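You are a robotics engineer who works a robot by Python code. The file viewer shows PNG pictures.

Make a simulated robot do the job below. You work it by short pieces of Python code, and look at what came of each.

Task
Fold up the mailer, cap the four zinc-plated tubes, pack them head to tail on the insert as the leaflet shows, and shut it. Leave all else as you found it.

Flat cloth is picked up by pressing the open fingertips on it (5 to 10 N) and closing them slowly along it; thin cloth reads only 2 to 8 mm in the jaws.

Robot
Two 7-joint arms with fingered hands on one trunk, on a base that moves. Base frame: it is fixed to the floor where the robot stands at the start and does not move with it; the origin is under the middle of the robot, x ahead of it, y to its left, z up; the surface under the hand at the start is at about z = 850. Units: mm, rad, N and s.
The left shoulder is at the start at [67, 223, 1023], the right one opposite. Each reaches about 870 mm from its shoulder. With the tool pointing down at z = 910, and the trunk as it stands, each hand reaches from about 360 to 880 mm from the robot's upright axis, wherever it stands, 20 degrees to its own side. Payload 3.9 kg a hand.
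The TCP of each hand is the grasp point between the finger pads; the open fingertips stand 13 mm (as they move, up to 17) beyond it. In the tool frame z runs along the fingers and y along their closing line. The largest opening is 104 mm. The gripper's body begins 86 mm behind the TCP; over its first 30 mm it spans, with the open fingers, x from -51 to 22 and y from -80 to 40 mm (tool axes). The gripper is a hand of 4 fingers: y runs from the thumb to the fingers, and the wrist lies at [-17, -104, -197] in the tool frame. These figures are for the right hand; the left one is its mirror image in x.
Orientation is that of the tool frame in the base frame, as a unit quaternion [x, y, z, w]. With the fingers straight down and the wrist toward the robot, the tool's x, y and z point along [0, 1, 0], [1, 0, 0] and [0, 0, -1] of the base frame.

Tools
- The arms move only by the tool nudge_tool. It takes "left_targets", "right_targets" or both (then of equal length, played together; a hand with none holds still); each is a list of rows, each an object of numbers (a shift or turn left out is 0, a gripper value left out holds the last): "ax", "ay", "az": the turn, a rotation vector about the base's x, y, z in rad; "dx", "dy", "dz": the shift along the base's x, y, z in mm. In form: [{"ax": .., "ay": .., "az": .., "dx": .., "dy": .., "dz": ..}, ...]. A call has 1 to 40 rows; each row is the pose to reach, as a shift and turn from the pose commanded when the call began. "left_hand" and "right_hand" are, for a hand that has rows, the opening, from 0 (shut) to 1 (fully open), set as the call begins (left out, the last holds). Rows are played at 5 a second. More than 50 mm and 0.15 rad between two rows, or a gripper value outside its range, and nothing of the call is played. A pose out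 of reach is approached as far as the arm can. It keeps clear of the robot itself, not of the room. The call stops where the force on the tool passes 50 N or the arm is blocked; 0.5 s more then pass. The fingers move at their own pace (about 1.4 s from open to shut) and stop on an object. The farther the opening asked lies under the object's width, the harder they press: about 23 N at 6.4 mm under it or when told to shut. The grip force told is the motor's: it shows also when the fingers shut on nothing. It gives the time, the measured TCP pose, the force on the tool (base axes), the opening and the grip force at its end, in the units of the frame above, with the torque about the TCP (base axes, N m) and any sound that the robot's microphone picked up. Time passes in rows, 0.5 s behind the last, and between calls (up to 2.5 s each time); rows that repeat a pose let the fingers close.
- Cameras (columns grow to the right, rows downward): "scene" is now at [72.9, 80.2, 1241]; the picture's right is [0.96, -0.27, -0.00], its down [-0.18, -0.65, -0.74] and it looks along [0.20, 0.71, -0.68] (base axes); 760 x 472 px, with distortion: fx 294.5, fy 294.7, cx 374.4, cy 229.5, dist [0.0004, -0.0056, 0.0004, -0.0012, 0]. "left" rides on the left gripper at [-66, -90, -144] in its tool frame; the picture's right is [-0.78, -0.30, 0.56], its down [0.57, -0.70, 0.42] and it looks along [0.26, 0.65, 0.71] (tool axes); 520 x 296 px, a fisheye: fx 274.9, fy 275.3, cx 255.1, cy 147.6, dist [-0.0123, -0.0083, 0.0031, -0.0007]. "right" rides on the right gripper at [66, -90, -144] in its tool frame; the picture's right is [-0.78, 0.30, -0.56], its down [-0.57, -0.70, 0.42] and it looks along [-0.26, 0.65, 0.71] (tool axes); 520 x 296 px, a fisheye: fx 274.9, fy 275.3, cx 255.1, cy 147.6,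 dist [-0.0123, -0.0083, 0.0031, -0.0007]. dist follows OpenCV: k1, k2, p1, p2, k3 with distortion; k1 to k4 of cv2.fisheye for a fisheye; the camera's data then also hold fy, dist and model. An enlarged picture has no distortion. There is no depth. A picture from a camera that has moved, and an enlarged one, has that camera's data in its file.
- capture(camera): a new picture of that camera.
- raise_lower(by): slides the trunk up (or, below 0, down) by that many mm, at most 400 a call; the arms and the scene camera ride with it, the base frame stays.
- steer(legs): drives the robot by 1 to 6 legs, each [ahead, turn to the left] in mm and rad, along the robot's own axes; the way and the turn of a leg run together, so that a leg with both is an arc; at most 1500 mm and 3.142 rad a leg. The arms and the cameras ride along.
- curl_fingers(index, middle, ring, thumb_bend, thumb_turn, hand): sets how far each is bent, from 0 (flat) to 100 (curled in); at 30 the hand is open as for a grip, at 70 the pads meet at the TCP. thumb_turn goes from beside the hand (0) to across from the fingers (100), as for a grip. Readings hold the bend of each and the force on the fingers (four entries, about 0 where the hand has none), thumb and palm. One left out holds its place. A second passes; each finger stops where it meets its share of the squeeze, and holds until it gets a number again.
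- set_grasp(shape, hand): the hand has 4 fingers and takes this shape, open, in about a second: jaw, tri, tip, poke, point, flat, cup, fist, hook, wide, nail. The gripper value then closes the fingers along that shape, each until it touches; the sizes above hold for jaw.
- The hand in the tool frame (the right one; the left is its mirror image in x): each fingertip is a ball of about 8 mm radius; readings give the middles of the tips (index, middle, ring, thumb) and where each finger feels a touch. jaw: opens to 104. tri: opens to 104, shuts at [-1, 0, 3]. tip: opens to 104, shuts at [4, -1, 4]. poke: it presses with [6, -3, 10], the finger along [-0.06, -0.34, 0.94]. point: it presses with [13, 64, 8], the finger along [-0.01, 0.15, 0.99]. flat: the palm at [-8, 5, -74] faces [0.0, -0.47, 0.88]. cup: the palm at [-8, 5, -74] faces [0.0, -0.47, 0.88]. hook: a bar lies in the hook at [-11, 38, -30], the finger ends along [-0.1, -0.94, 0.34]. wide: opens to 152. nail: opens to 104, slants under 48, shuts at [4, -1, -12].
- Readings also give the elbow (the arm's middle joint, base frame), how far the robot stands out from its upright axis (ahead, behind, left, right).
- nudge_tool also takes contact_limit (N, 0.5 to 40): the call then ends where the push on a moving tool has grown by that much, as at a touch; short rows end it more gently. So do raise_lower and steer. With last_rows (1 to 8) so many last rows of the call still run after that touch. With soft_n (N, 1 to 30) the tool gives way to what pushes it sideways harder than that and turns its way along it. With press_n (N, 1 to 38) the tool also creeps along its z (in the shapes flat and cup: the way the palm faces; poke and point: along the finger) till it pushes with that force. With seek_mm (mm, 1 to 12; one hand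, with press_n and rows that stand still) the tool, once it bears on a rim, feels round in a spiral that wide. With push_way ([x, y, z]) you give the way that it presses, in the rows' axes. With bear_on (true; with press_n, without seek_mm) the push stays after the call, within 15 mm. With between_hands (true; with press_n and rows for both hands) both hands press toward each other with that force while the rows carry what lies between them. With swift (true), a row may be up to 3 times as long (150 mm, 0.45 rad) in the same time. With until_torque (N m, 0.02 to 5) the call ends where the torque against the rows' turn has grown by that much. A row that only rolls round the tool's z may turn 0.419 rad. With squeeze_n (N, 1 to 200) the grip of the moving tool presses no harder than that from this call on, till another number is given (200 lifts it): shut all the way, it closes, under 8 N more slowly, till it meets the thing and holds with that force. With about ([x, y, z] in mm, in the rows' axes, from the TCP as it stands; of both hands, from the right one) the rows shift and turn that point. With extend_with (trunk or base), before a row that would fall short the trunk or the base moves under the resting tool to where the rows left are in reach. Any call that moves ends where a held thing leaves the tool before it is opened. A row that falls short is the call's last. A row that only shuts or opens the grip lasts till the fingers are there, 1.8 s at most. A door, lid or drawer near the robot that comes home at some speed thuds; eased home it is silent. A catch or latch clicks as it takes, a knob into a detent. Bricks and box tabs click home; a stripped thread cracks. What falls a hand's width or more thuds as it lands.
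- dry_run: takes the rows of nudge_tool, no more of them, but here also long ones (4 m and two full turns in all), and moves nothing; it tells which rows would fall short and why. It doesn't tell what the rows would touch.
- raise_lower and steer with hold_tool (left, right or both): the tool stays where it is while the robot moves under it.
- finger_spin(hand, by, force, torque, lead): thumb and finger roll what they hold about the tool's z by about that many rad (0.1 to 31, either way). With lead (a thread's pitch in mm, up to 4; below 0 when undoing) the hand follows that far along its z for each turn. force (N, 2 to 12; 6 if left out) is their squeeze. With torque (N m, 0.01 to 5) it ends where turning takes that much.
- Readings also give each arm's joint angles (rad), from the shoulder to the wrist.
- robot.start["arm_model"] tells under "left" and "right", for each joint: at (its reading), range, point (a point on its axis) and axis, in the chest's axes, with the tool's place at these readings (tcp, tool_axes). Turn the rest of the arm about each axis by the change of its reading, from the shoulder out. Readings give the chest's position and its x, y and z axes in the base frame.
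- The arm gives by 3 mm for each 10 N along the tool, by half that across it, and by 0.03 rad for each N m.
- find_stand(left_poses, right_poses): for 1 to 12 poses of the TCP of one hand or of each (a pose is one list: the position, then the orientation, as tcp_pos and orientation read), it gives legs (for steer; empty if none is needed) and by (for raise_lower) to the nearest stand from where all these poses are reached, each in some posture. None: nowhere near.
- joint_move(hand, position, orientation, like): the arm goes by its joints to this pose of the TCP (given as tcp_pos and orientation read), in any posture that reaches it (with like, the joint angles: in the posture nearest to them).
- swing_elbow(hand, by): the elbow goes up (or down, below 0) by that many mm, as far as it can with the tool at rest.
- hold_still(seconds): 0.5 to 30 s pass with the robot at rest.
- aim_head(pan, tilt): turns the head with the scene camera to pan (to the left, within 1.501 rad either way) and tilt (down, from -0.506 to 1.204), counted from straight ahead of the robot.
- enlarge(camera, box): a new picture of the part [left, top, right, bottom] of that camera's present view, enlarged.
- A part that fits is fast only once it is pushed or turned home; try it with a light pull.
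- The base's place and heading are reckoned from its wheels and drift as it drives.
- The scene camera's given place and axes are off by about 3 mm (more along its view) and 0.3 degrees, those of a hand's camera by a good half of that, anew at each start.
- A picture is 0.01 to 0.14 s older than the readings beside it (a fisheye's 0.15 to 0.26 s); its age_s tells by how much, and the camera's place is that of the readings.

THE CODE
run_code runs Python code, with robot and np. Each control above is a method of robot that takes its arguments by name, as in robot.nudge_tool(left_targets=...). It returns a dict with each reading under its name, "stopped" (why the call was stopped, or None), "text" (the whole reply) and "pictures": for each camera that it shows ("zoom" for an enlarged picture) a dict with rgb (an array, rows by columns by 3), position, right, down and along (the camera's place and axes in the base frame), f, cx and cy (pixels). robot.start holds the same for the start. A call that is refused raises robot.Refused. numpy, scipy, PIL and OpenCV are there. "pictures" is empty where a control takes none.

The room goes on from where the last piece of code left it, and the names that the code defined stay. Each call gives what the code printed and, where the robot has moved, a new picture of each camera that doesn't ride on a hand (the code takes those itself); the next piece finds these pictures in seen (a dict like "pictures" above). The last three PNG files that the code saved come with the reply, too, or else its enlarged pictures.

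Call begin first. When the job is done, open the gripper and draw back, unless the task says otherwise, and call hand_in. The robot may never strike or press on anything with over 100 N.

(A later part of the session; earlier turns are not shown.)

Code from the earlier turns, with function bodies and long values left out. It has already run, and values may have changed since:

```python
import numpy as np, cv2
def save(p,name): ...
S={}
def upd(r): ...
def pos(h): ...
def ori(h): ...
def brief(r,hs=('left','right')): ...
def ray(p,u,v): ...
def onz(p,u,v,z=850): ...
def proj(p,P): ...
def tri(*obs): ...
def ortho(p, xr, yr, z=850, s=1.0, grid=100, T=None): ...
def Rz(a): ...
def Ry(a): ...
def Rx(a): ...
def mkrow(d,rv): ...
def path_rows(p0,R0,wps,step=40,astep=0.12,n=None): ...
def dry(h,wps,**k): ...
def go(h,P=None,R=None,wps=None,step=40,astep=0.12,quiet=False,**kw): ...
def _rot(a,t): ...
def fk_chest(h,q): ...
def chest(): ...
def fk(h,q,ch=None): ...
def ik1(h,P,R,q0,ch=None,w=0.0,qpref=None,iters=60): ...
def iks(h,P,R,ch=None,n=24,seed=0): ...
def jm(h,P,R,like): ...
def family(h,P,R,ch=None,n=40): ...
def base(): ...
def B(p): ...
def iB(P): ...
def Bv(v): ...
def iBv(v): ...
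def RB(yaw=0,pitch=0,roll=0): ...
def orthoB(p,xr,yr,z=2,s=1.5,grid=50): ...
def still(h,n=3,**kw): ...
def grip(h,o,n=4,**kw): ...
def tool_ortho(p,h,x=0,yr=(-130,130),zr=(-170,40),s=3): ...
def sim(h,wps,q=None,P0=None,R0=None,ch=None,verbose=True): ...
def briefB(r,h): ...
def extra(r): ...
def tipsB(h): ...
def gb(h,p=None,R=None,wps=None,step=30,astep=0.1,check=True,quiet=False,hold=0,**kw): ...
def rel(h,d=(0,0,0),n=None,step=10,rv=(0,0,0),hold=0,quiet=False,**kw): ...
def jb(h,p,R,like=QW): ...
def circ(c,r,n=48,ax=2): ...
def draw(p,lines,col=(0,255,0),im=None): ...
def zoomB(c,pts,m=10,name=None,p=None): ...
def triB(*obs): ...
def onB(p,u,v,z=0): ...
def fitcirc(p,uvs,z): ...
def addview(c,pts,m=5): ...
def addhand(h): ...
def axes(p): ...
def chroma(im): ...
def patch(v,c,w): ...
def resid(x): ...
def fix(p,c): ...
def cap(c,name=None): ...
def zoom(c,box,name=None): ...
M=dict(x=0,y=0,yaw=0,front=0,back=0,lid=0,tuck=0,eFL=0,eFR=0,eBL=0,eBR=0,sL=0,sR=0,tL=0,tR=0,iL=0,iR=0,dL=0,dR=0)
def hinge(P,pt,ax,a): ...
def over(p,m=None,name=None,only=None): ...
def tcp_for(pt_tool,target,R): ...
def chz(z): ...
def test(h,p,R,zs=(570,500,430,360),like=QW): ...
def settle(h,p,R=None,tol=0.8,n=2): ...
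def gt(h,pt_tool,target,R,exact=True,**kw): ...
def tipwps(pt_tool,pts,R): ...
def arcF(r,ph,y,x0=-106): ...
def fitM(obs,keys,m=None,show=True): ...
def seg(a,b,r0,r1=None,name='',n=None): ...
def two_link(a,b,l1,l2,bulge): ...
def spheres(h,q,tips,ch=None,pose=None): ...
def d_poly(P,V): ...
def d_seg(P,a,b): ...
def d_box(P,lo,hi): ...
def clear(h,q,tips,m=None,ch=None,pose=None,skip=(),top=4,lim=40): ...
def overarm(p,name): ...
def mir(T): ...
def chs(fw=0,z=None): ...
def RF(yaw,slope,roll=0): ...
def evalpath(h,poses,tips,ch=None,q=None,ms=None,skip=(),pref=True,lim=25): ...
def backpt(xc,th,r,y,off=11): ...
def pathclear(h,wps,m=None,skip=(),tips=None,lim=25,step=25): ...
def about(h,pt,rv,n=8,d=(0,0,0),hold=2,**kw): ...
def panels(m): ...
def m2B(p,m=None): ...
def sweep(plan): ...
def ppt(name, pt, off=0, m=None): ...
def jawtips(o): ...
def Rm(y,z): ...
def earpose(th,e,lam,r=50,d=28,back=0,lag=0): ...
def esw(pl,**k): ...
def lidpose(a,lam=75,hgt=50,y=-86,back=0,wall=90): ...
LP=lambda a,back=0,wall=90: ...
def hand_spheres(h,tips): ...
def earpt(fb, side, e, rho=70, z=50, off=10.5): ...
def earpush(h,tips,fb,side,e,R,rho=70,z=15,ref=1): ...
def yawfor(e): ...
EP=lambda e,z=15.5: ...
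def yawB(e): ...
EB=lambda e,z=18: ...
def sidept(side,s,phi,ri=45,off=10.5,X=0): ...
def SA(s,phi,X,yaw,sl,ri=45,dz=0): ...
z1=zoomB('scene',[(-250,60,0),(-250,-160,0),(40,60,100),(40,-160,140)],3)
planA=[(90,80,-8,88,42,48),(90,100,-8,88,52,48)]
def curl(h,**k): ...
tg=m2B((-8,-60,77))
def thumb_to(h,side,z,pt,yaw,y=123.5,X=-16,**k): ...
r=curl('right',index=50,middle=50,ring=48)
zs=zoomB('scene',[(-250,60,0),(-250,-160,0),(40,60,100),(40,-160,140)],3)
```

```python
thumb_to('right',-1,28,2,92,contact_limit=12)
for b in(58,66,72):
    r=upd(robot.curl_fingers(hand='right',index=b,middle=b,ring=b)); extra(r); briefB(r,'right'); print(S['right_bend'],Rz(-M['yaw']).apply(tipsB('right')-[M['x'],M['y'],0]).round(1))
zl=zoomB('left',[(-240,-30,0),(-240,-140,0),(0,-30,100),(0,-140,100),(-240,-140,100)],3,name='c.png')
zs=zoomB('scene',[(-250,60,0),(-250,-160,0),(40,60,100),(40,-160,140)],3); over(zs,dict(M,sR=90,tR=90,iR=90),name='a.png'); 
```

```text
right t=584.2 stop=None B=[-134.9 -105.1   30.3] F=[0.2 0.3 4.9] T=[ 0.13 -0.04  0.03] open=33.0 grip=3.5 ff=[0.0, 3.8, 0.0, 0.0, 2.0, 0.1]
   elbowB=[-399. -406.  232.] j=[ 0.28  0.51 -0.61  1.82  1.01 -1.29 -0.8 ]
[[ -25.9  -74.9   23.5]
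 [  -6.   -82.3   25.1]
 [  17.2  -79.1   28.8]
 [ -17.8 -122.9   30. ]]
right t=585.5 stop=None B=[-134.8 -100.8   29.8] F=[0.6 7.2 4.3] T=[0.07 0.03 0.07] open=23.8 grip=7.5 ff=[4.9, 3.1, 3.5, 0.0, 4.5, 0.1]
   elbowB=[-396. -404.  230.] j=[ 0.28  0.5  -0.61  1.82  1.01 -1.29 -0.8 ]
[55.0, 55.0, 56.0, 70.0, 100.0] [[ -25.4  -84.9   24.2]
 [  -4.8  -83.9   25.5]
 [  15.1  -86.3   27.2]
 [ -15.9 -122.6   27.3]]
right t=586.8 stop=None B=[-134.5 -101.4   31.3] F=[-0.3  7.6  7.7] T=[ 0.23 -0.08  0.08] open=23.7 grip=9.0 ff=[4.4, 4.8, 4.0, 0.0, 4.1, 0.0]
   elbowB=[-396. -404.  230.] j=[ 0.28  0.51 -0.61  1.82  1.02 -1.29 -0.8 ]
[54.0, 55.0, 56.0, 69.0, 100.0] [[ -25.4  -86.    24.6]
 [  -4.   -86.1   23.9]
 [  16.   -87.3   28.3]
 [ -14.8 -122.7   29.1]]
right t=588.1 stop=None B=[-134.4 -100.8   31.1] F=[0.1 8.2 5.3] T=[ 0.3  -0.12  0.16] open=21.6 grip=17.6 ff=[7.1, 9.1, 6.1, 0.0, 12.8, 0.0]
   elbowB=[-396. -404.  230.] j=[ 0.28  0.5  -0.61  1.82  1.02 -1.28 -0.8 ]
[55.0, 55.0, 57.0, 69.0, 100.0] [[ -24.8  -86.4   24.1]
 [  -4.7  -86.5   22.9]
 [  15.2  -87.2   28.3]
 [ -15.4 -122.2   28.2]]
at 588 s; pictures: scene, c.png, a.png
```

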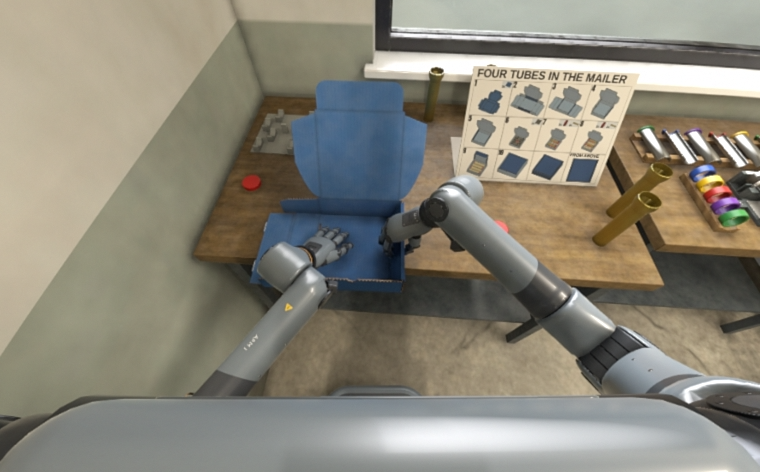

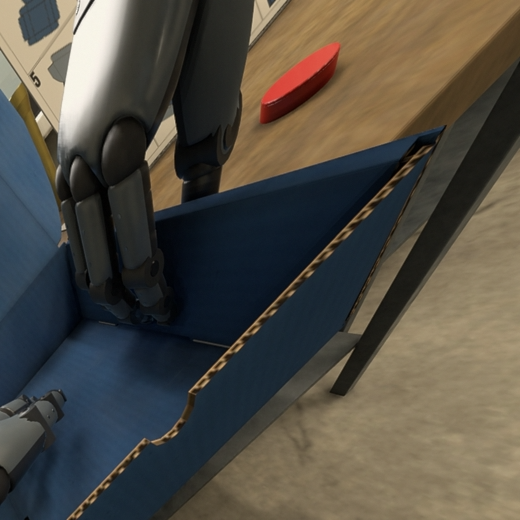

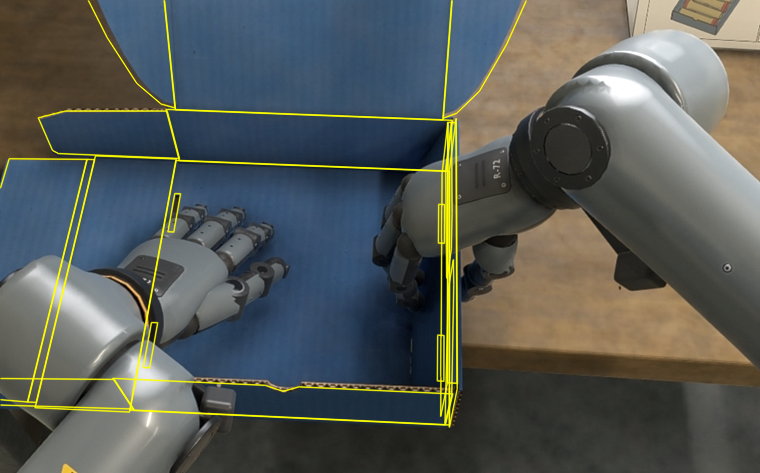

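```python
z1=zoomB('left',[m2B((-109,-113,75)),m2B((-109,-90,50)),m2B((-90,-120,70))],6,name='a.png')
z2=zoomB('left',[m2B((-80,-95,0)),m2B((80,-95,0)),m2B((80,-95,30))],6,name='b.png')
z3=zoomB('scene',[m2B((-125,-130,0)),m2B((-10,-70,0)),m2B((-125,-130,70))],2,name='c.png')
```

```text
Traceback (most recent call last):
  File "code99", line 1, in <module>
    z1=zoomB('left',[m2B((-109,-113,75)),m2B((-109,-90,50)),m2B((-90,-120,70))],6,name='a.png')
  File "code24", line 17, in zoomB
    return zoom(c,(max(0,l),max(0,t),min(W,r),min(H,b)),name)
  File "code34", line 11, in zoom
    p=fix(robot.enlarge(camera=c,box=[int(b) for b in box])['pictures']['zoom'],c)
          ~~~~~~~~~~~~~^^^^^^^^^^^^^^^^^^^^^^^^^^^^^^^^^^^^
Refused: the box must be [left, top, right, bottom]
at 588 s; pictures: none, as the robot has not moved
```

```python
pl=cap('left'); print(proj(pl,B(np.array([m2B((-109,-113,75)),m2B((-60,-95,0)),m2B((60,-95,0))]))))
def zoomP(c,pt,w,name=None):
    p=cap(c); u,v=proj(p,B(pt))[0]; H,W=p['rgb'].shape[:2]; u=np.clip(u,w,W-w); v=np.clip(v,w,H-w)
    return zoom(c,(u-w,v-w,u+w,v+w),name)
z1=zoomP('left',m2B((-109,-108,66)),25,'a.png')
z2=zoomP('left',m2B((0,-95,5)),40,'b.png')
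z3=zoomP('scene',m2B((-80,-105,30)),25,'c.png')
```

```text
[[487.347 -66.431]
 [420.023  25.958]
 [310.79   -7.47 ]]
at 588 s; pictures: a.png, b.png, c.png
```

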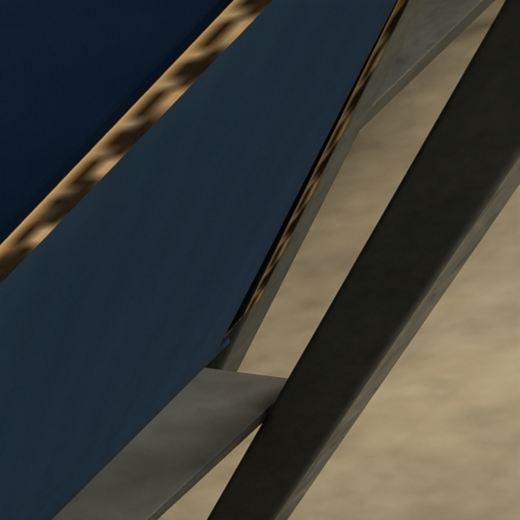

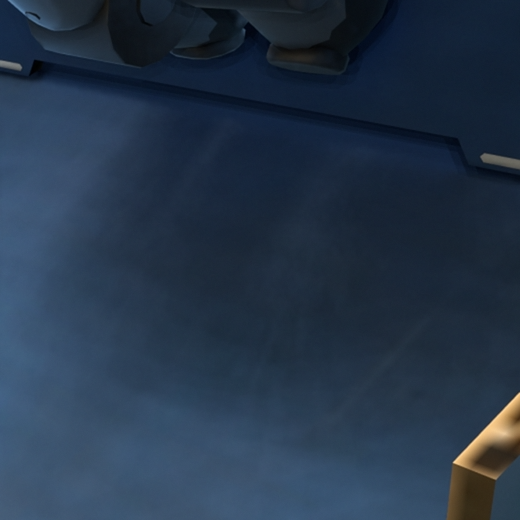

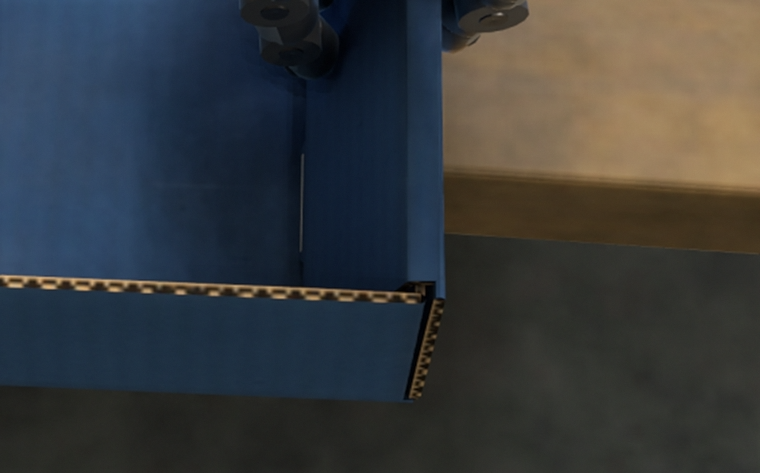

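```python
def show(h): print(S[h+'_bend'],Rz(-M['yaw']).apply(tipsB(h)-[M['x'],M['y'],0]).round(1))
c=tipsB('right')[3]
r=about('right',c,Rz(M['yaw']).apply([np.radians(7),0,0]),n=6,d=(0,0,1)); show('right')
z3=zoomP('scene',m2B((-80,-105,30)),25,'c.png')
```

```text
right t=590.2 stop=None B=[-133.2 -102.3   31.1] F=[0.5 7.5 2.7] T=[ 0.04 -0.06  0.18] open=20.8 grip=15.9 ff=[6.7, 6.6, 5.9, 0.0, 12.9, 0.1]
   elbowB=[-409. -411.  227.] j=[ 0.24  0.51 -0.54  1.81  1.13 -1.24 -0.91]
[55.0, 54.0, 56.0, 70.0, 100.0] [[ -23.7  -87.3   27.2]
 [  -3.1  -86.8   26.6]
 [  17.6  -88.    29.4]
 [ -14.6 -121.5   27.2]]
at 590 s; pictures: scene, c.png
```

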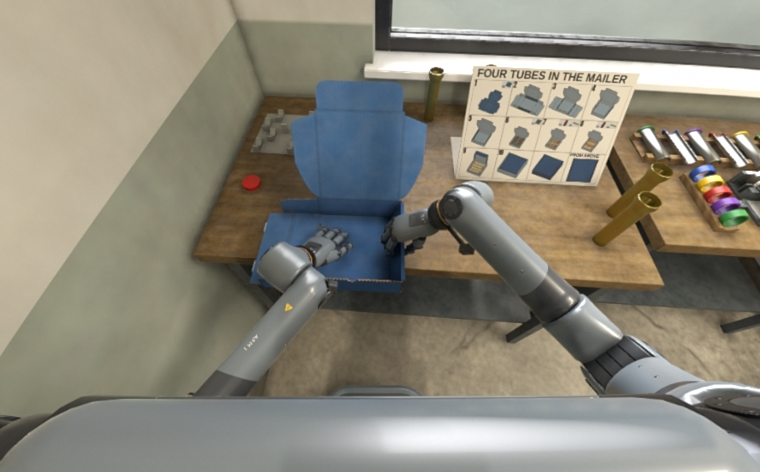

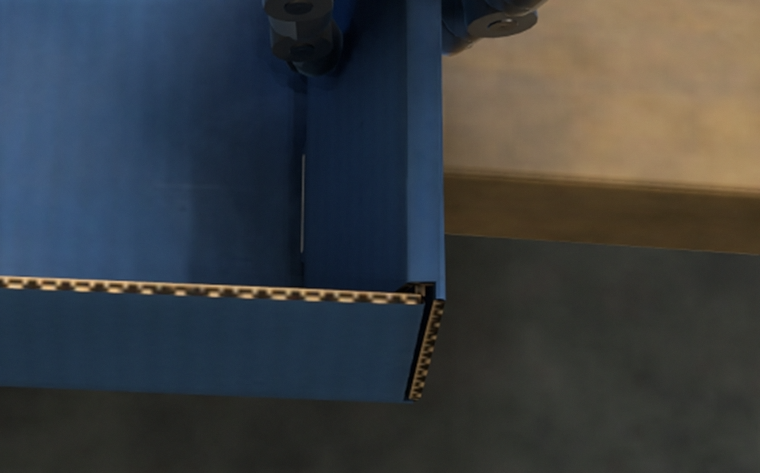

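```python
r=still('right',1,squeeze_n=45)
r=upd(robot.curl_fingers(hand='right',index=85,middle=85,ring=85)); extra(r); briefB(r,'right'); show('right')
r=upd(robot.hold_still(seconds=1.5)); extra(r); briefB(r,'right'); show('right')
z3=zoomP('scene',m2B((-80,-105,30)),25,'c.png')
```

```text
right t=592.2 stop=None B=[-133.8 -102.2   31.7] F=[-0.2  9.3  4. ] T=[0.07 0.   0.16] open=20.8 grip=13.9 ff=[5.7, 7.2, 5.5, 0.0, 10.3, 0.0]
   elbowB=[-407. -411.  227.] j=[ 0.24  0.51 -0.54  1.8   1.13 -1.24 -0.91]
[56.0, 56.0, 57.0, 71.0, 100.0] [[ -24.6  -89.8   27.4]
 [  -4.4  -88.6   26.8]
 [  15.4  -89.8   30.7]
 [ -14.3 -123.6   27.1]]
right t=593.7 stop=None B=[-133.8 -102.2   31.7] F=[0.5 8.2 2.3] T=[ 0.08 -0.03  0.17] open=20.8 grip=14.1 ff=[5.7, 7.1, 5.4, 0.1, 10.2, 0.1]
   elbowB=[-407. -411.  227.] j=[ 0.24  0.51 -0.54  1.8   1.13 -1.24 -0.91]
[56.0, 56.0, 57.0, 71.0, 100.0] [[ -24.6  -89.8   27.4]
 [  -4.4  -88.6   26.8]
 [  15.4  -89.8   30.7]
 [ -14.3 -123.6   27.1]]
at 594 s; pictures: scene, c.png
```

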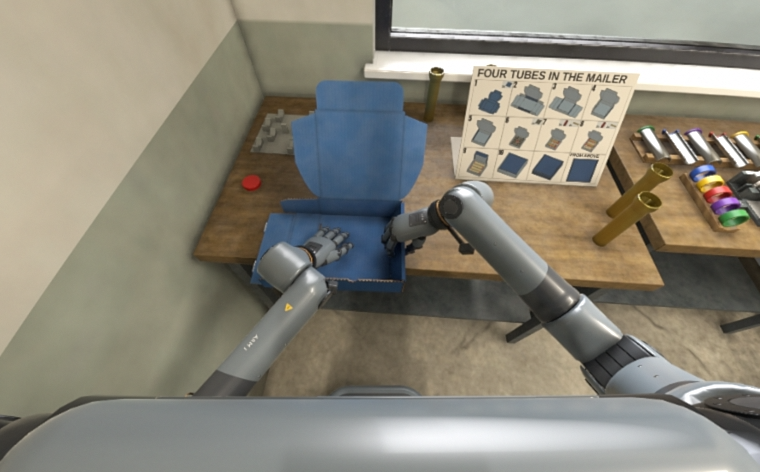

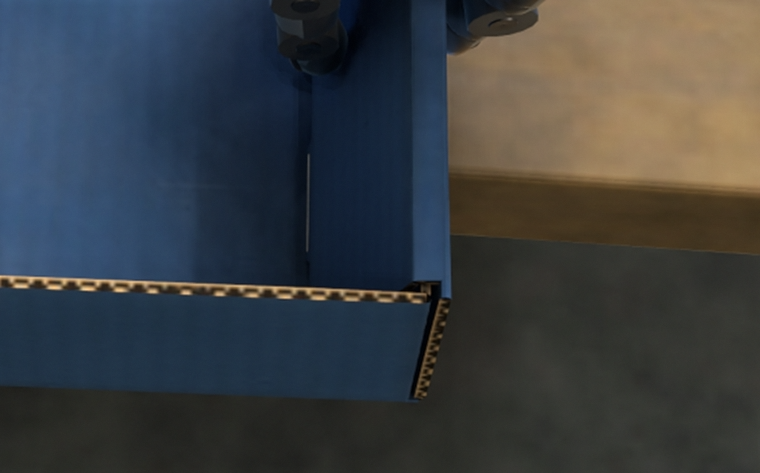

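```python
M['y']-=1.5
r=curl('right',index=48,middle=48,ring=48); show('right')
thumb_to('right',-1,19,4,91,y=123,X=-14,contact_limit=10)
for b in(58,70):
    r=upd(robot.curl_fingers(hand='right',index=b,middle=b,ring=b)); extra(r); briefB(r,'right'); show('right')
z3=zoomP('scene',m2B((-80,-105,30)),25,'c.png')
```

```text
[50.0, 48.0, 48.0, 72.0, 100.0] [[ -25.6  -85.4   26.2]
 [  -4.4  -82.5   25.2]
 [  18.   -82.1   29.3]
 [ -16.3 -122.1   27.9]]
right t=596.9 stop=stopped in row 4 (right hand): the force on the tool changed by as much as was asked; the commanded pose now lies on the row's line, as far along as the tool got B=[-132.9 -105.4   29.7] F=[0.8 0.3 0.7] T=[ 0.01 -0.02  0.02] open=30.9 grip=1.2 ff=[0.0, 1.5, 0.1, 0.1, 0.3, 0.0]
   elbowB=[-403. -404.  225.] j=[ 0.26  0.5  -0.59  1.82  1.01 -1.28 -0.82]
  >> stopped in row 4 (right hand): the force on the tool changed by as much as was asked; the commanded pose now lies on the row's line, as far along as the tool got
[[ -24.1  -78.4   23. ]
 [  -3.   -80.9   21.2]
 [  19.3  -80.1   25.6]
 [ -13.4 -123.8   27. ]]
right t=598.2 stop=None B=[-134.1 -102.    27.7] F=[1.7 7.8 0.5] T=[-0.04 -0.02  0.17] open=21.9 grip=12.0 ff=[6.9, 1.7, 6.1, 0.1, 9.2, 0.1]
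   elbowB=[-402. -405.  228.] j=[ 0.26  0.49 -0.6   1.81  1.01 -1.28 -0.82]
[56.0, 53.0, 57.0, 69.0, 100.0] [[ -24.   -85.7   23.2]
 [  -4.6  -83.9   20.8]
 [  17.4  -86.7   27.4]
 [ -15.8 -121.1   24.9]]
right t=599.5 stop=None B=[-134.2 -102.5   29.3] F=[0.3 6.2 1. ] T=[ 0.17 -0.07  0.16] open=22.5 grip=12.1 ff=[4.8, 5.0, 5.6, 0.0, 8.8, 0.1]
   elbowB=[-402. -405.  228.] j=[ 0.26  0.5  -0.59  1.82  1.01 -1.28 -0.82]
[54.0, 54.0, 55.0, 70.0, 100.0] [[ -24.3  -84.9   22.8]
 [  -4.1  -85.1   21.5]
 [  17.1  -87.2   25.9]
 [ -15.9 -121.6   26.4]]
at 599 s; pictures: scene, c.png
```

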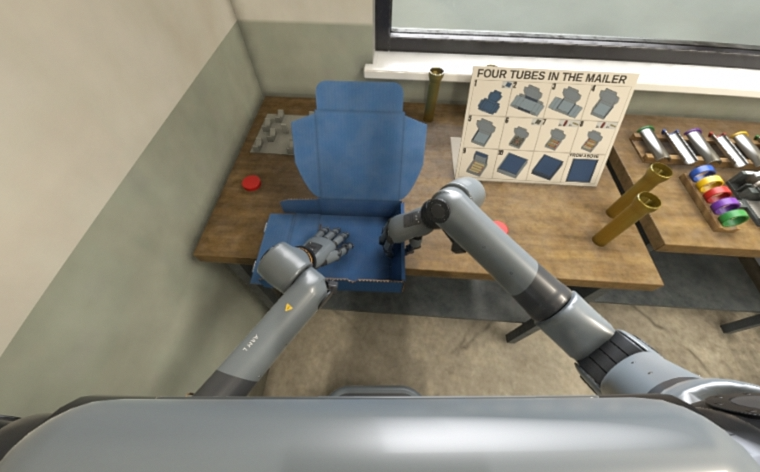

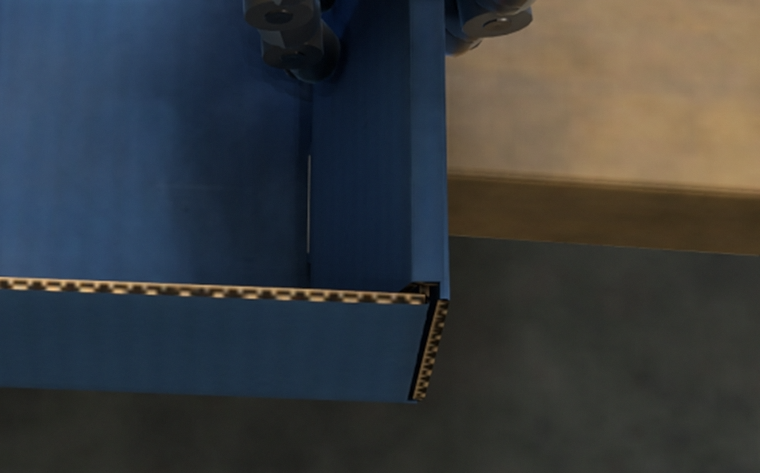

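```python
r=curl('right',index=47,middle=47,ring=47); show('right')
for i in range(4):
    r=rel('right',(0,0,-2.5),n=2,hold=2,quiet=True); print(iB(pos('right')).round(1),iBv(S['right_ft_force']).round(1),iBv(S['right_torque']).round(2),S['right_finger forces'],S['right_touch'])
    if np.linalg.norm(S['right_ft_force'])>6: break
show('right')
zl=zoomB('left',[(-240,-30,0),(-240,-140,0),(0,-30,100),(0,-140,100),(-240,-140,100)],3,name='c.png')
```

```text
[47.0, 47.0, 48.0, 72.0, 100.0] [[ -24.6  -78.8   21.1]
 [  -4.7  -80.8   19.5]
 [  17.7  -79.8   24.1]
 [ -15.9 -123.3   26.2]]
[-133.9 -105.9   27.8] [ 1.  -1.2  1. ] [ 0.05 -0.03  0.02] [0.0, 1.6, 0.1, 0.1, 1.4, 0.1] [None, [-11.1, 27.5, 10.5], None, [0.7, -1.3, 1.8]]
[-134.  -104.1   26. ] [ 1.1 -1.3  3. ] [ 0.07 -0.04  0.01] [0.0, 1.6, 0.0, 0.0, 2.3, 0.0] [None, [-11.0, 26.9, 10.1], None, [-0.5, -1.0, 2.0]]
[-134.6 -106.    23.5] [-0.4  0.1  2.9] [ 0.07 -0.03  0.  ] [0.0, 2.4, 0.0, 0.0, 1.6, 0.1] [None, [-11.0, 28.2, 9.2], None, [0.0, -1.7, 2.2]]
[-133.1 -105.9   19.4] [ 0.7 -1.4  1.3] [ 0.13 -0.04  0.04] [0.3, 3.0, 0.1, 0.0, 3.0, 0.0] [[9.6, 28.9, 8.6], [-11.6, 35.1, 14.9], None, [0.9, -0.2, 1.6]]
[47.0, 47.0, 48.0, 67.0, 100.0] [[ -23.5  -78.5   12.1]
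 [  -3.   -79.    12.1]
 [  18.8  -79.4   15.1]
 [ -16.  -121.8   19. ]]
at 607 s; pictures: scene, c.png
```

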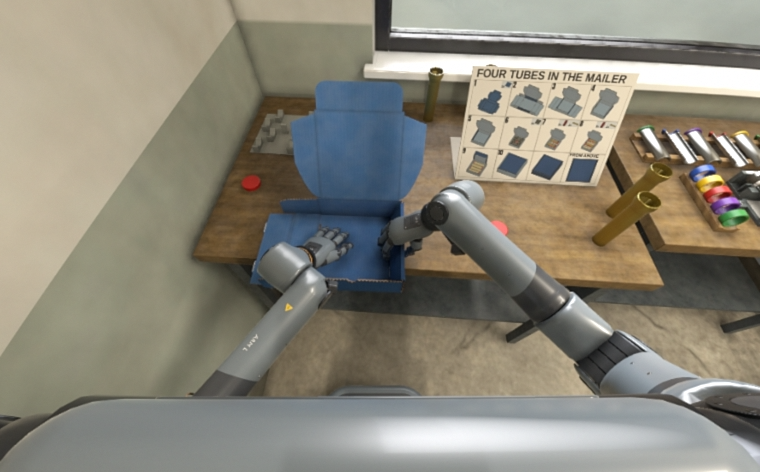

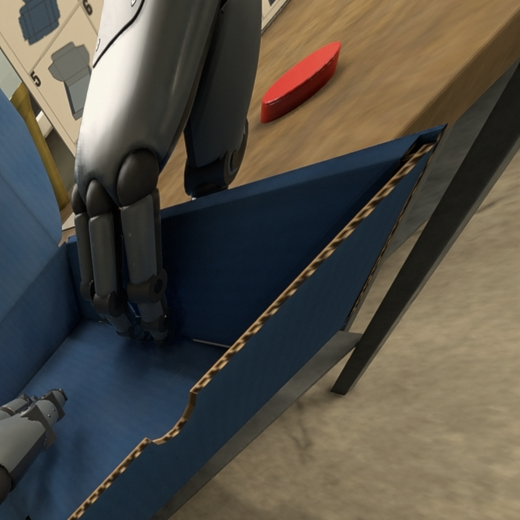

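```python
rel('right',(0,0,2),n=1,hold=1,quiet=True)
r=upd(robot.curl_fingers(hand='right',index=75,middle=75,ring=75)); extra(r); briefB(r,'right'); show('right')
r=upd(robot.curl_fingers(hand='right',index=85,middle=85,ring=85,thumb_bend=80)); extra(r); briefB(r,'right'); show('right')
r=upd(robot.hold_still(seconds=1)); extra(r); briefB(r,'right'); show('right')
z3=zoomP('scene',m2B((-80,-105,30)),25,'c.png')
```

```text
right t=610.4 stop=None B=[-132.6 -102.5   20.8] F=[0.5 8.5 0.1] T=[-0.01  0.01  0.04] open=24.6 grip=10.6 ff=[6.1, 1.4, 5.8, 0.0, 6.8, 0.0]
   elbowB=[-401. -402.  225.] j=[ 0.26  0.49 -0.6   1.79  1.   -1.27 -0.83]
[54.0, 54.0, 56.0, 73.0, 100.0] [[ -22.7  -85.5   14.1]
 [  -2.3  -82.9   15.2]
 [  17.7  -87.1   19.1]
 [ -12.6 -124.3   17.7]]
right t=611.7 stop=None B=[-132.4 -103.6   21.6] F=[0.4 5.7 1.8] T=[ 0.32 -0.19  0.2 ] open=23.9 grip=16.2 ff=[6.0, 6.0, 7.3, 0.1, 12.7, 0.0]
   elbowB=[-405. -401.  224.] j=[ 0.26  0.49 -0.6   1.79  1.01 -1.26 -0.84]
[54.0, 54.0, 55.0, 69.0, 100.0] [[ -23.1  -85.9   15.3]
 [  -2.5  -85.7   14.7]
 [  18.7  -87.2   18.6]
 [ -14.3 -123.3   18.8]]
right t=612.7 stop=None B=[-132.4 -103.6   21.6] F=[0.3 5.  1.7] T=[ 0.24 -0.14  0.2 ] open=23.9 grip=15.8 ff=[5.9, 6.0, 7.4, 0.0, 12.7, 0.1]
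   elbowB=[-405. -401.  224.] j=[ 0.26  0.49 -0.6   1.79  1.01 -1.26 -0.84]
[54.0, 54.0, 55.0, 69.0, 100.0] [[ -23.1  -85.9   15.3]
 [  -2.5  -85.7   14.7]
 [  18.7  -87.2   18.6]
 [ -14.3 -123.3   18.8]]
at 613 s; pictures: scene, c.png
```

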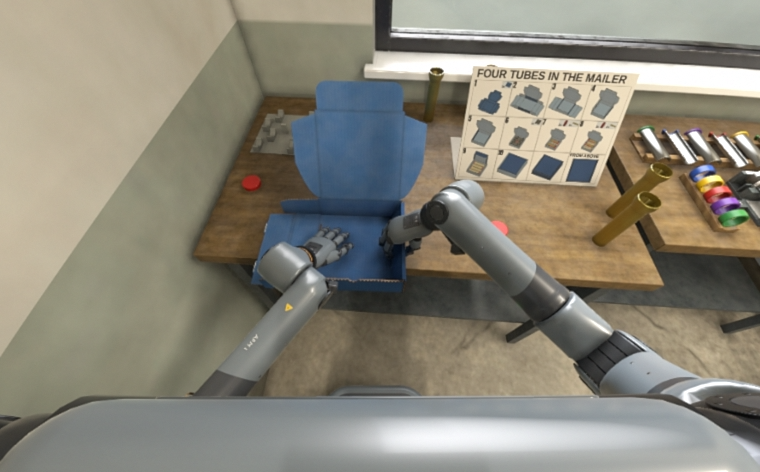

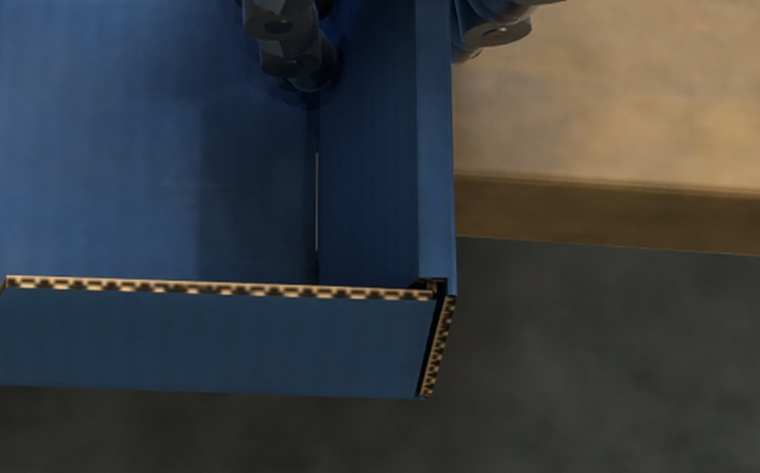

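```python
M['y']-=1.5
for i in range(4):
    c=tipsB('right')[3]
    r=about('right',c,Rz(M['yaw']).apply([np.radians(5),0,0]),n=4,d=(0,0.5,0.5)); show('right')
    if S['right_opening']<14: break
z3=zoomP('scene',m2B((-80,-105,30)),25,'c.png')
```

```text
right t=614.4 stop=None B=[-132.1 -103.8   20.4] F=[2.  3.  0.7] T=[ 0.06 -0.12  0.21] open=22.2 grip=13.4 ff=[4.8, 4.3, 6.0, 0.0, 12.5, 0.0]
   elbowB=[-411. -410.  227.] j=[ 0.23  0.5  -0.56  1.79  1.08 -1.23 -0.9 ]
[54.0, 54.0, 55.0, 69.0, 100.0] [[ -22.3  -85.1   15.6]
 [  -2.   -84.    15.5]
 [  19.1  -85.8   19.1]
 [ -14.1 -121.    16.7]]
right t=616.3 stop=None B=[-132.2 -105.2   21.2] F=[0.9 2.8 0.3] T=[ 0.03 -0.05  0.14] open=20.4 grip=12.5 ff=[5.3, 3.2, 4.9, 0.1, 11.8, 0.0]
   elbowB=[-419. -414.  222.] j=[ 0.21  0.49 -0.51  1.78  1.17 -1.21 -0.98]
[54.0, 54.0, 54.0, 69.0, 100.0] [[ -22.9  -86.9   18.5]
 [  -1.7  -85.9   17.5]
 [  18.5  -87.6   20.6]
 [ -14.  -122.1   18. ]]
right t=618.7 stop=None B=[-132.2 -104.7   24.6] F=[1.7 0.6 1.2] T=[-0.12  0.04  0.1 ] open=19.8 grip=11.5 ff=[5.1, 2.9, 3.9, 0.1, 12.5, 0.0]
   elbowB=[-428. -411.  223.] j=[ 0.18  0.49 -0.47  1.76  1.26 -1.19 -1.05]
[55.0, 55.0, 54.0, 69.0, 100.0] [[ -22.8  -86.2   24. ]
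 [  -1.6  -85.3   23.1]
 [  18.9  -88.    26.5]
 [ -14.  -121.3   20.7]]
right t=620.4 stop=None B=[-134.1 -105.5   27.1] F=[ 0.6 -0.   0.5] T=[-0.19  0.02  0.16] open=18.9 grip=12.7 ff=[5.2, 2.8, 3.9, 0.1, 13.4, 0.0]
   elbowB=[-428. -410.  219.] j=[ 0.16  0.48 -0.42  1.74  1.36 -1.19 -1.14]
[55.0, 55.0, 55.0, 69.0, 100.0] [[ -24.7  -88.    27.8]
 [  -4.2  -86.3   27.8]
 [  16.9  -88.9   31.1]
 [ -16.  -119.9   22.8]]
at 620 s; pictures: scene, c.png
```

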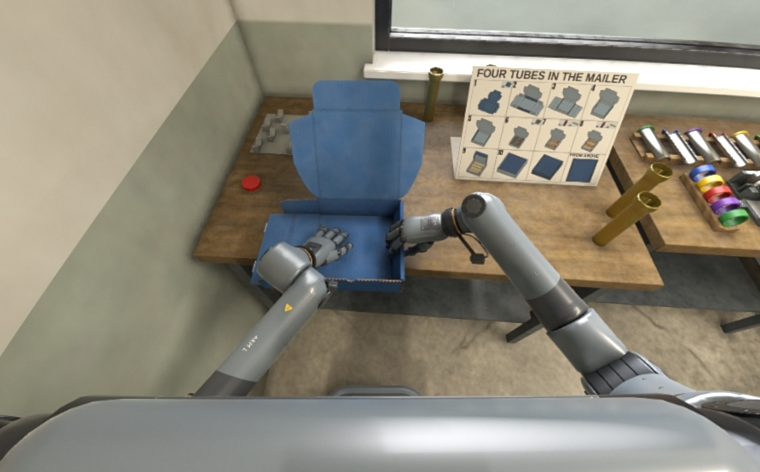

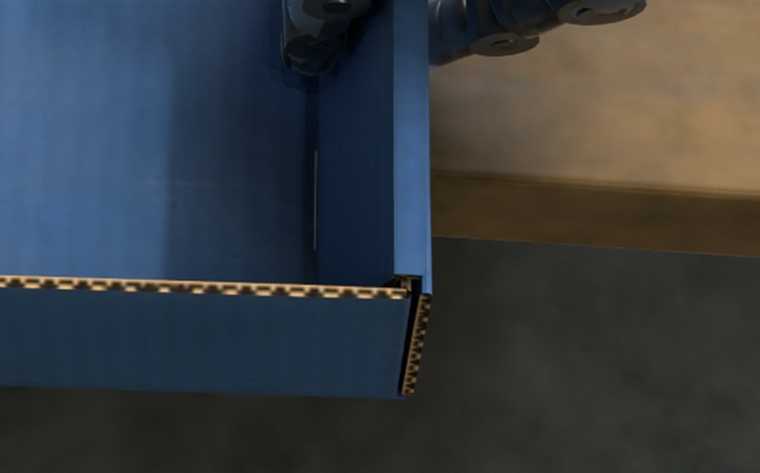

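```python
r=upd(robot.curl_fingers(hand='right',index=80,middle=80,ring=80,thumb_bend=80)); extra(r); briefB(r,'right'); show('right')
r=upd(robot.hold_still(seconds=1)); extra(r); briefB(r,'right'); briefB(r,'left')
z3=zoomP('scene',m2B((-80,-105,30)),25,'c.png')
```

```text
right t=621.7 stop=None B=[-134.3 -105.2   27.2] F=[0.3 0.5 0.7] T=[-0.13  0.    0.19] open=17.7 grip=16.7 ff=[6.0, 4.7, 5.5, 0.0, 17.0, 0.0]
   elbowB=[-430. -409.  220.] j=[ 0.16  0.48 -0.42  1.73  1.36 -1.19 -1.14]
[56.0, 56.0, 56.0, 69.0, 100.0] [[ -24.1  -88.    27.9]
 [  -4.   -88.6   27.5]
 [  15.   -90.5   30.2]
 [ -16.1 -119.7   22.9]]
right t=622.7 stop=None B=[-134.3 -105.3   27.2] F=[-1.1  1.  -0.5] T=[-0.18  0.04  0.21] open=17.6 grip=16.5 ff=[6.1, 4.9, 5.5, 0.0, 16.8, 0.0]
   elbowB=[-430. -411.  220.] j=[ 0.16  0.48 -0.42  1.74  1.36 -1.19 -1.14]
left t=622.7 stop=None B=[-178.8   80.    -7.7] F=[-0.9 -0.1 18.1] T=[-0.2  -1.89 -0.05] open=96.1 grip=0.0 ff=[0.1, 17.5, 0.0, 0.0, 0.0, 0.0]
   elbowB=[-598.  231.  198.] j=[-0.19  0.36 -0.6   1.96 -0.03 -1.02  0.38]
at 623 s; pictures: scene, c.png
```

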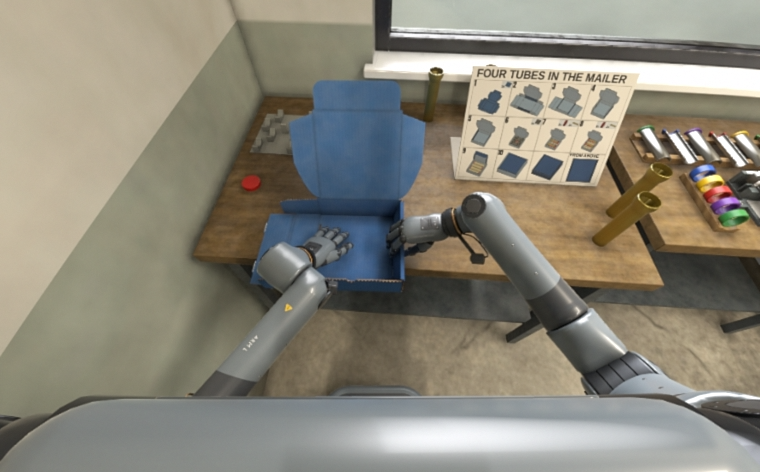

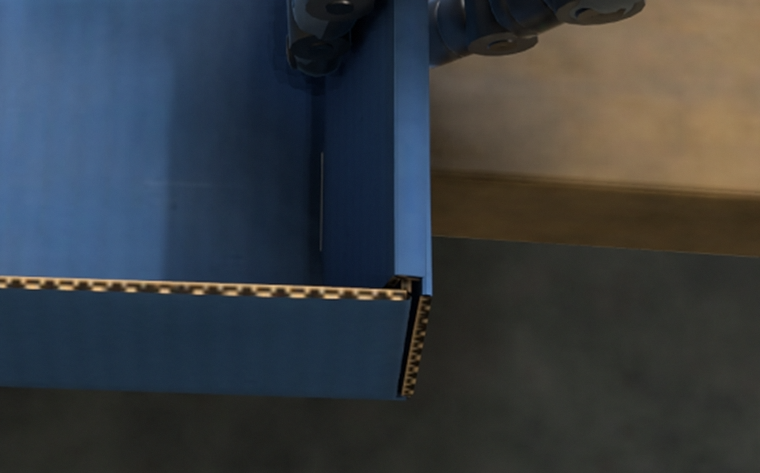

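```python
for i in range(3):
    c=tipsB('right')[3]
    r=about('right',c,Rz(M['yaw']).apply([np.radians(4),0,0]),n=3,d=(0,0,-0.5),hold=1)
    r=upd(robot.curl_fingers(hand='right',index=80,middle=80,ring=80,thumb_bend=80)); extra(r); briefB(r,'right'); show('right')
    if S['right_opening']<11: break
z3=zoomP('scene',m2B((-80,-105,30)),25,'c.png')
```

```text
right t=624.0 stop=None B=[-133.9 -105.1   26.7] F=[ 0.6  1.8 -1.5] T=[-0.57  0.02  0.2 ] open=17.3 grip=19.1 ff=[9.7, 3.9, 5.0, 0.0, 19.9, 0.0]
   elbowB=[-434. -408.  220.] j=[ 0.15  0.47 -0.39  1.7   1.42 -1.19 -1.2 ]
right t=625.3 stop=None B=[-133.3 -103.8   26.4] F=[ 0.2  2.2 -1.1] T=[-0.38  0.02  0.2 ] open=16.7 grip=19.7 ff=[8.1, 4.9, 7.0, 0.0, 18.8, 0.0]
   elbowB=[-434. -408.  220.] j=[ 0.15  0.47 -0.39  1.7   1.43 -1.19 -1.2 ]
[58.0, 57.0, 58.0, 68.0, 100.0] [[ -23.3  -89.3   28.5]
 [  -3.4  -88.8   26.9]
 [  16.   -91.1   29.6]
 [ -14.2 -120.9   21.4]]
right t=626.6 stop=None B=[-133.4 -103.5   26. ] F=[ 0.9  3.6 -2.4] T=[-0.78  0.06  0.17] open=17.1 grip=20.5 ff=[11.1, 4.0, 6.4, 0.1, 21.3, 0.0]
   elbowB=[-432. -403.  215.] j=[ 0.14  0.46 -0.36  1.68  1.48 -1.2  -1.26]
right t=627.9 stop=None B=[-133.1 -103.4   26.3] F=[ 1.6  4.7 -2.2] T=[-0.61  0.08  0.13] open=16.8 grip=21.9 ff=[9.9, 6.4, 7.2, 0.0, 21.2, 0.0]
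   elbowB=[-434. -406.  220.] j=[ 0.14  0.46 -0.36  1.67  1.49 -1.2  -1.27]
[60.0, 60.0, 59.0, 68.0, 100.0] [[ -22.3  -91.4   29.7]
 [  -3.   -92.3   27.7]
 [  16.7  -92.1   30.2]
 [ -15.  -120.1   18.3]]
right t=629.2 stop=None B=[-131.9 -104.7   25. ] F=[ 2.2  5.2 -3.4] T=[-1.    0.09  0.17] open=17.6 grip=24.9 ff=[13.2, 5.8, 6.9, 0.0, 23.9, 0.0]
   elbowB=[-435. -403.  217.] j=[ 0.14  0.44 -0.32  1.63  1.56 -1.21 -1.33]
right t=630.5 stop=None B=[-130.5 -105.1   26.6] F=[ 1.5  5.9 -2.9] T=[-0.72  0.07  0.2 ] open=16.6 grip=23.2 ff=[11.3, 6.4, 7.3, 0.0, 22.0, 0.0]
   elbowB=[-436. -403.  214.] j=[ 0.14  0.44 -0.32  1.63  1.57 -1.22 -1.34]
[63.0, 62.0, 61.0, 68.0, 100.0] [[ -19.8  -96.5   30.1]
 [  -1.   -95.5   28.2]
 [  18.3  -97.    32.1]
 [ -11.5 -123.9   16.3]]
at 631 s; pictures: scene, c.png
```

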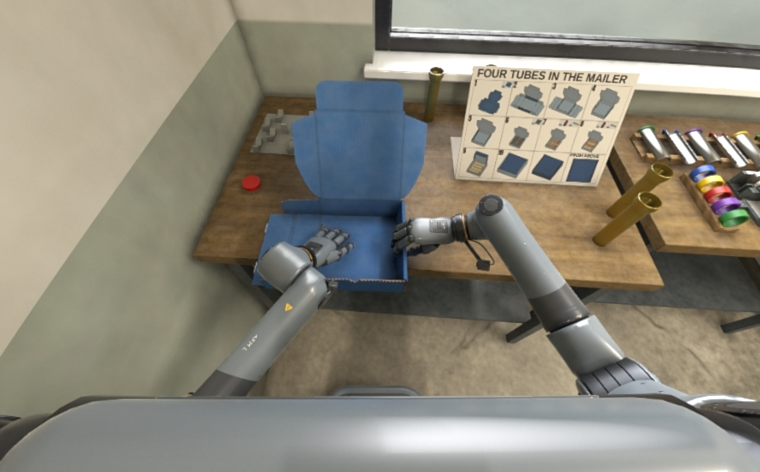

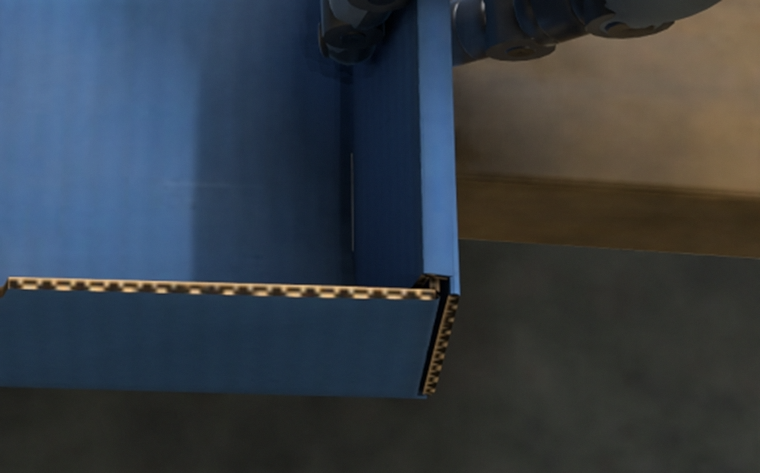

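```python
c=tipsB('right')[3]
r=about('right',c,Rz(M['yaw']).apply([np.radians(-12),0,0]),n=6,d=(0,1.5,1.5),hold=1); show('right')
z1=zoom('left',(350,0,410,40),'a.png'); z2=zoom('left',(290,0,350,30),'b.png'); z3=zoomP('scene',m2B((-80,-105,30)),25,'c.png')
```

```text
right t=632.4 stop=None B=[-133.8 -103.6   26.1] F=[-0.9  1.9 -0.1] T=[-0.01 -0.02  0.15] open=15.1 grip=16.2 ff=[6.3, 5.6, 5.3, 0.1, 15.4, 0.0]
   elbowB=[-430. -405.  222.] j=[ 0.16  0.48 -0.42  1.74  1.35 -1.18 -1.14]
[65.0, 63.0, 63.0, 69.0, 100.0] [[ -23.3  -96.5   26.5]
 [  -4.1  -96.2   24.7]
 [  16.8  -96.6   28.5]
 [ -14.5 -124.8   17.3]]
at 632 s; pictures: scene, a.png, b.png, c.png
```

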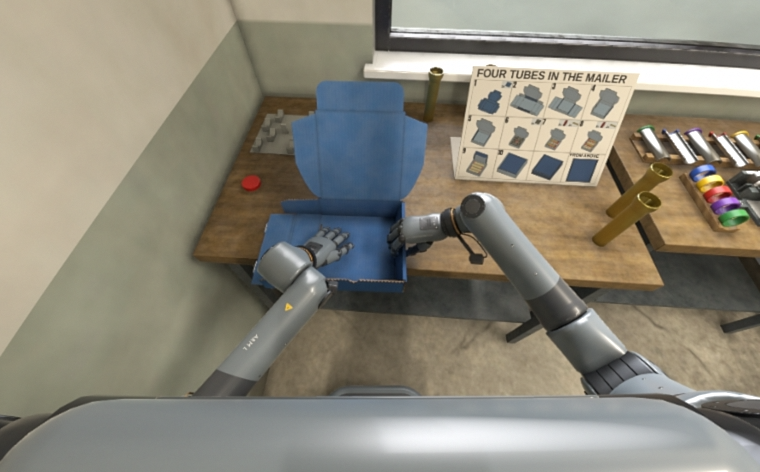

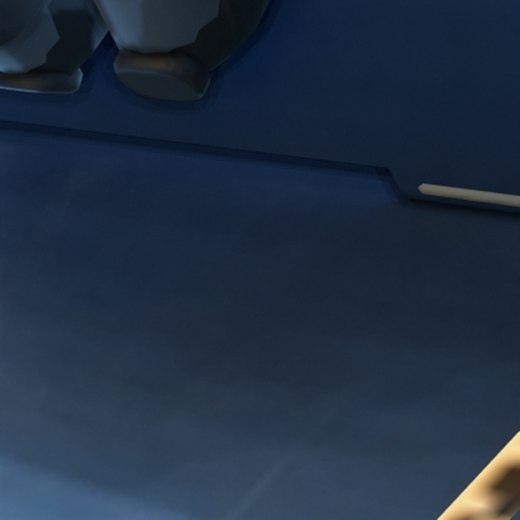

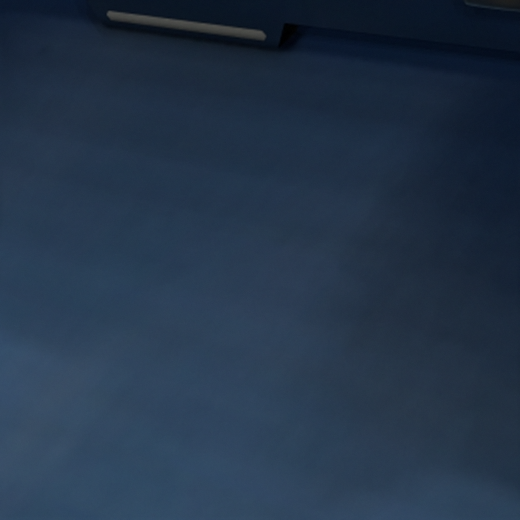

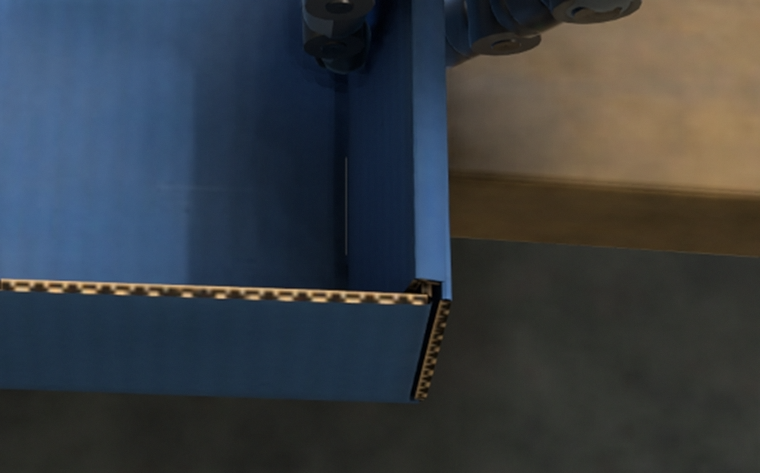

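```python
r=curl('right',index=56,middle=56,ring=56,thumb_bend=67); show('right'); briefB(r,'right')
c=tipsB('right')[3]
r=about('right',c,Rz(M['yaw']).apply([np.radians(-18),0,0]),n=8,d=(0,0,0),hold=2); show('right')
z3=zoomP('scene',m2B((-80,-105,30)),25,'c.png')
```

```text
[56.0, 56.0, 56.0, 63.0, 100.0] [[ -22.8  -86.6   30.6]
 [  -2.9  -87.    30. ]
 [  17.5  -87.9   32.6]
 [ -15.9 -122.1   21.9]]
right t=634.2 stop=None B=[-133.1 -104.7   25.7] F=[-0.6 -3.1 -2.4] T=[-0.01 -0.01 -0.05] open=22.9 grip=1.0 ff=[0.0, 0.0, 0.1, 0.1, 3.1, 0.1]
   elbowB=[-428. -411.  223.] j=[ 0.16  0.48 -0.42  1.74  1.35 -1.18 -1.13]
right t=636.7 stop=None B=[-134.  -104.1   22.8] F=[ 0.6 -3.6 -2.3] T=[-0.01  0.01  0.  ] open=22.4 grip=1.3 ff=[0.1, 0.0, 0.0, 0.0, 3.4, 0.0]
   elbowB=[-404. -403.  228.] j=[ 0.26  0.5  -0.6   1.8   1.03 -1.25 -0.84]
[56.0, 56.0, 56.0, 63.0, 100.0] [[ -23.8  -85.7   19.5]
 [  -3.9  -86.2   19. ]
 [  16.5  -86.2   21.9]
 [ -17.2 -123.2   20.6]]
at 637 s; pictures: scene, c.png
```

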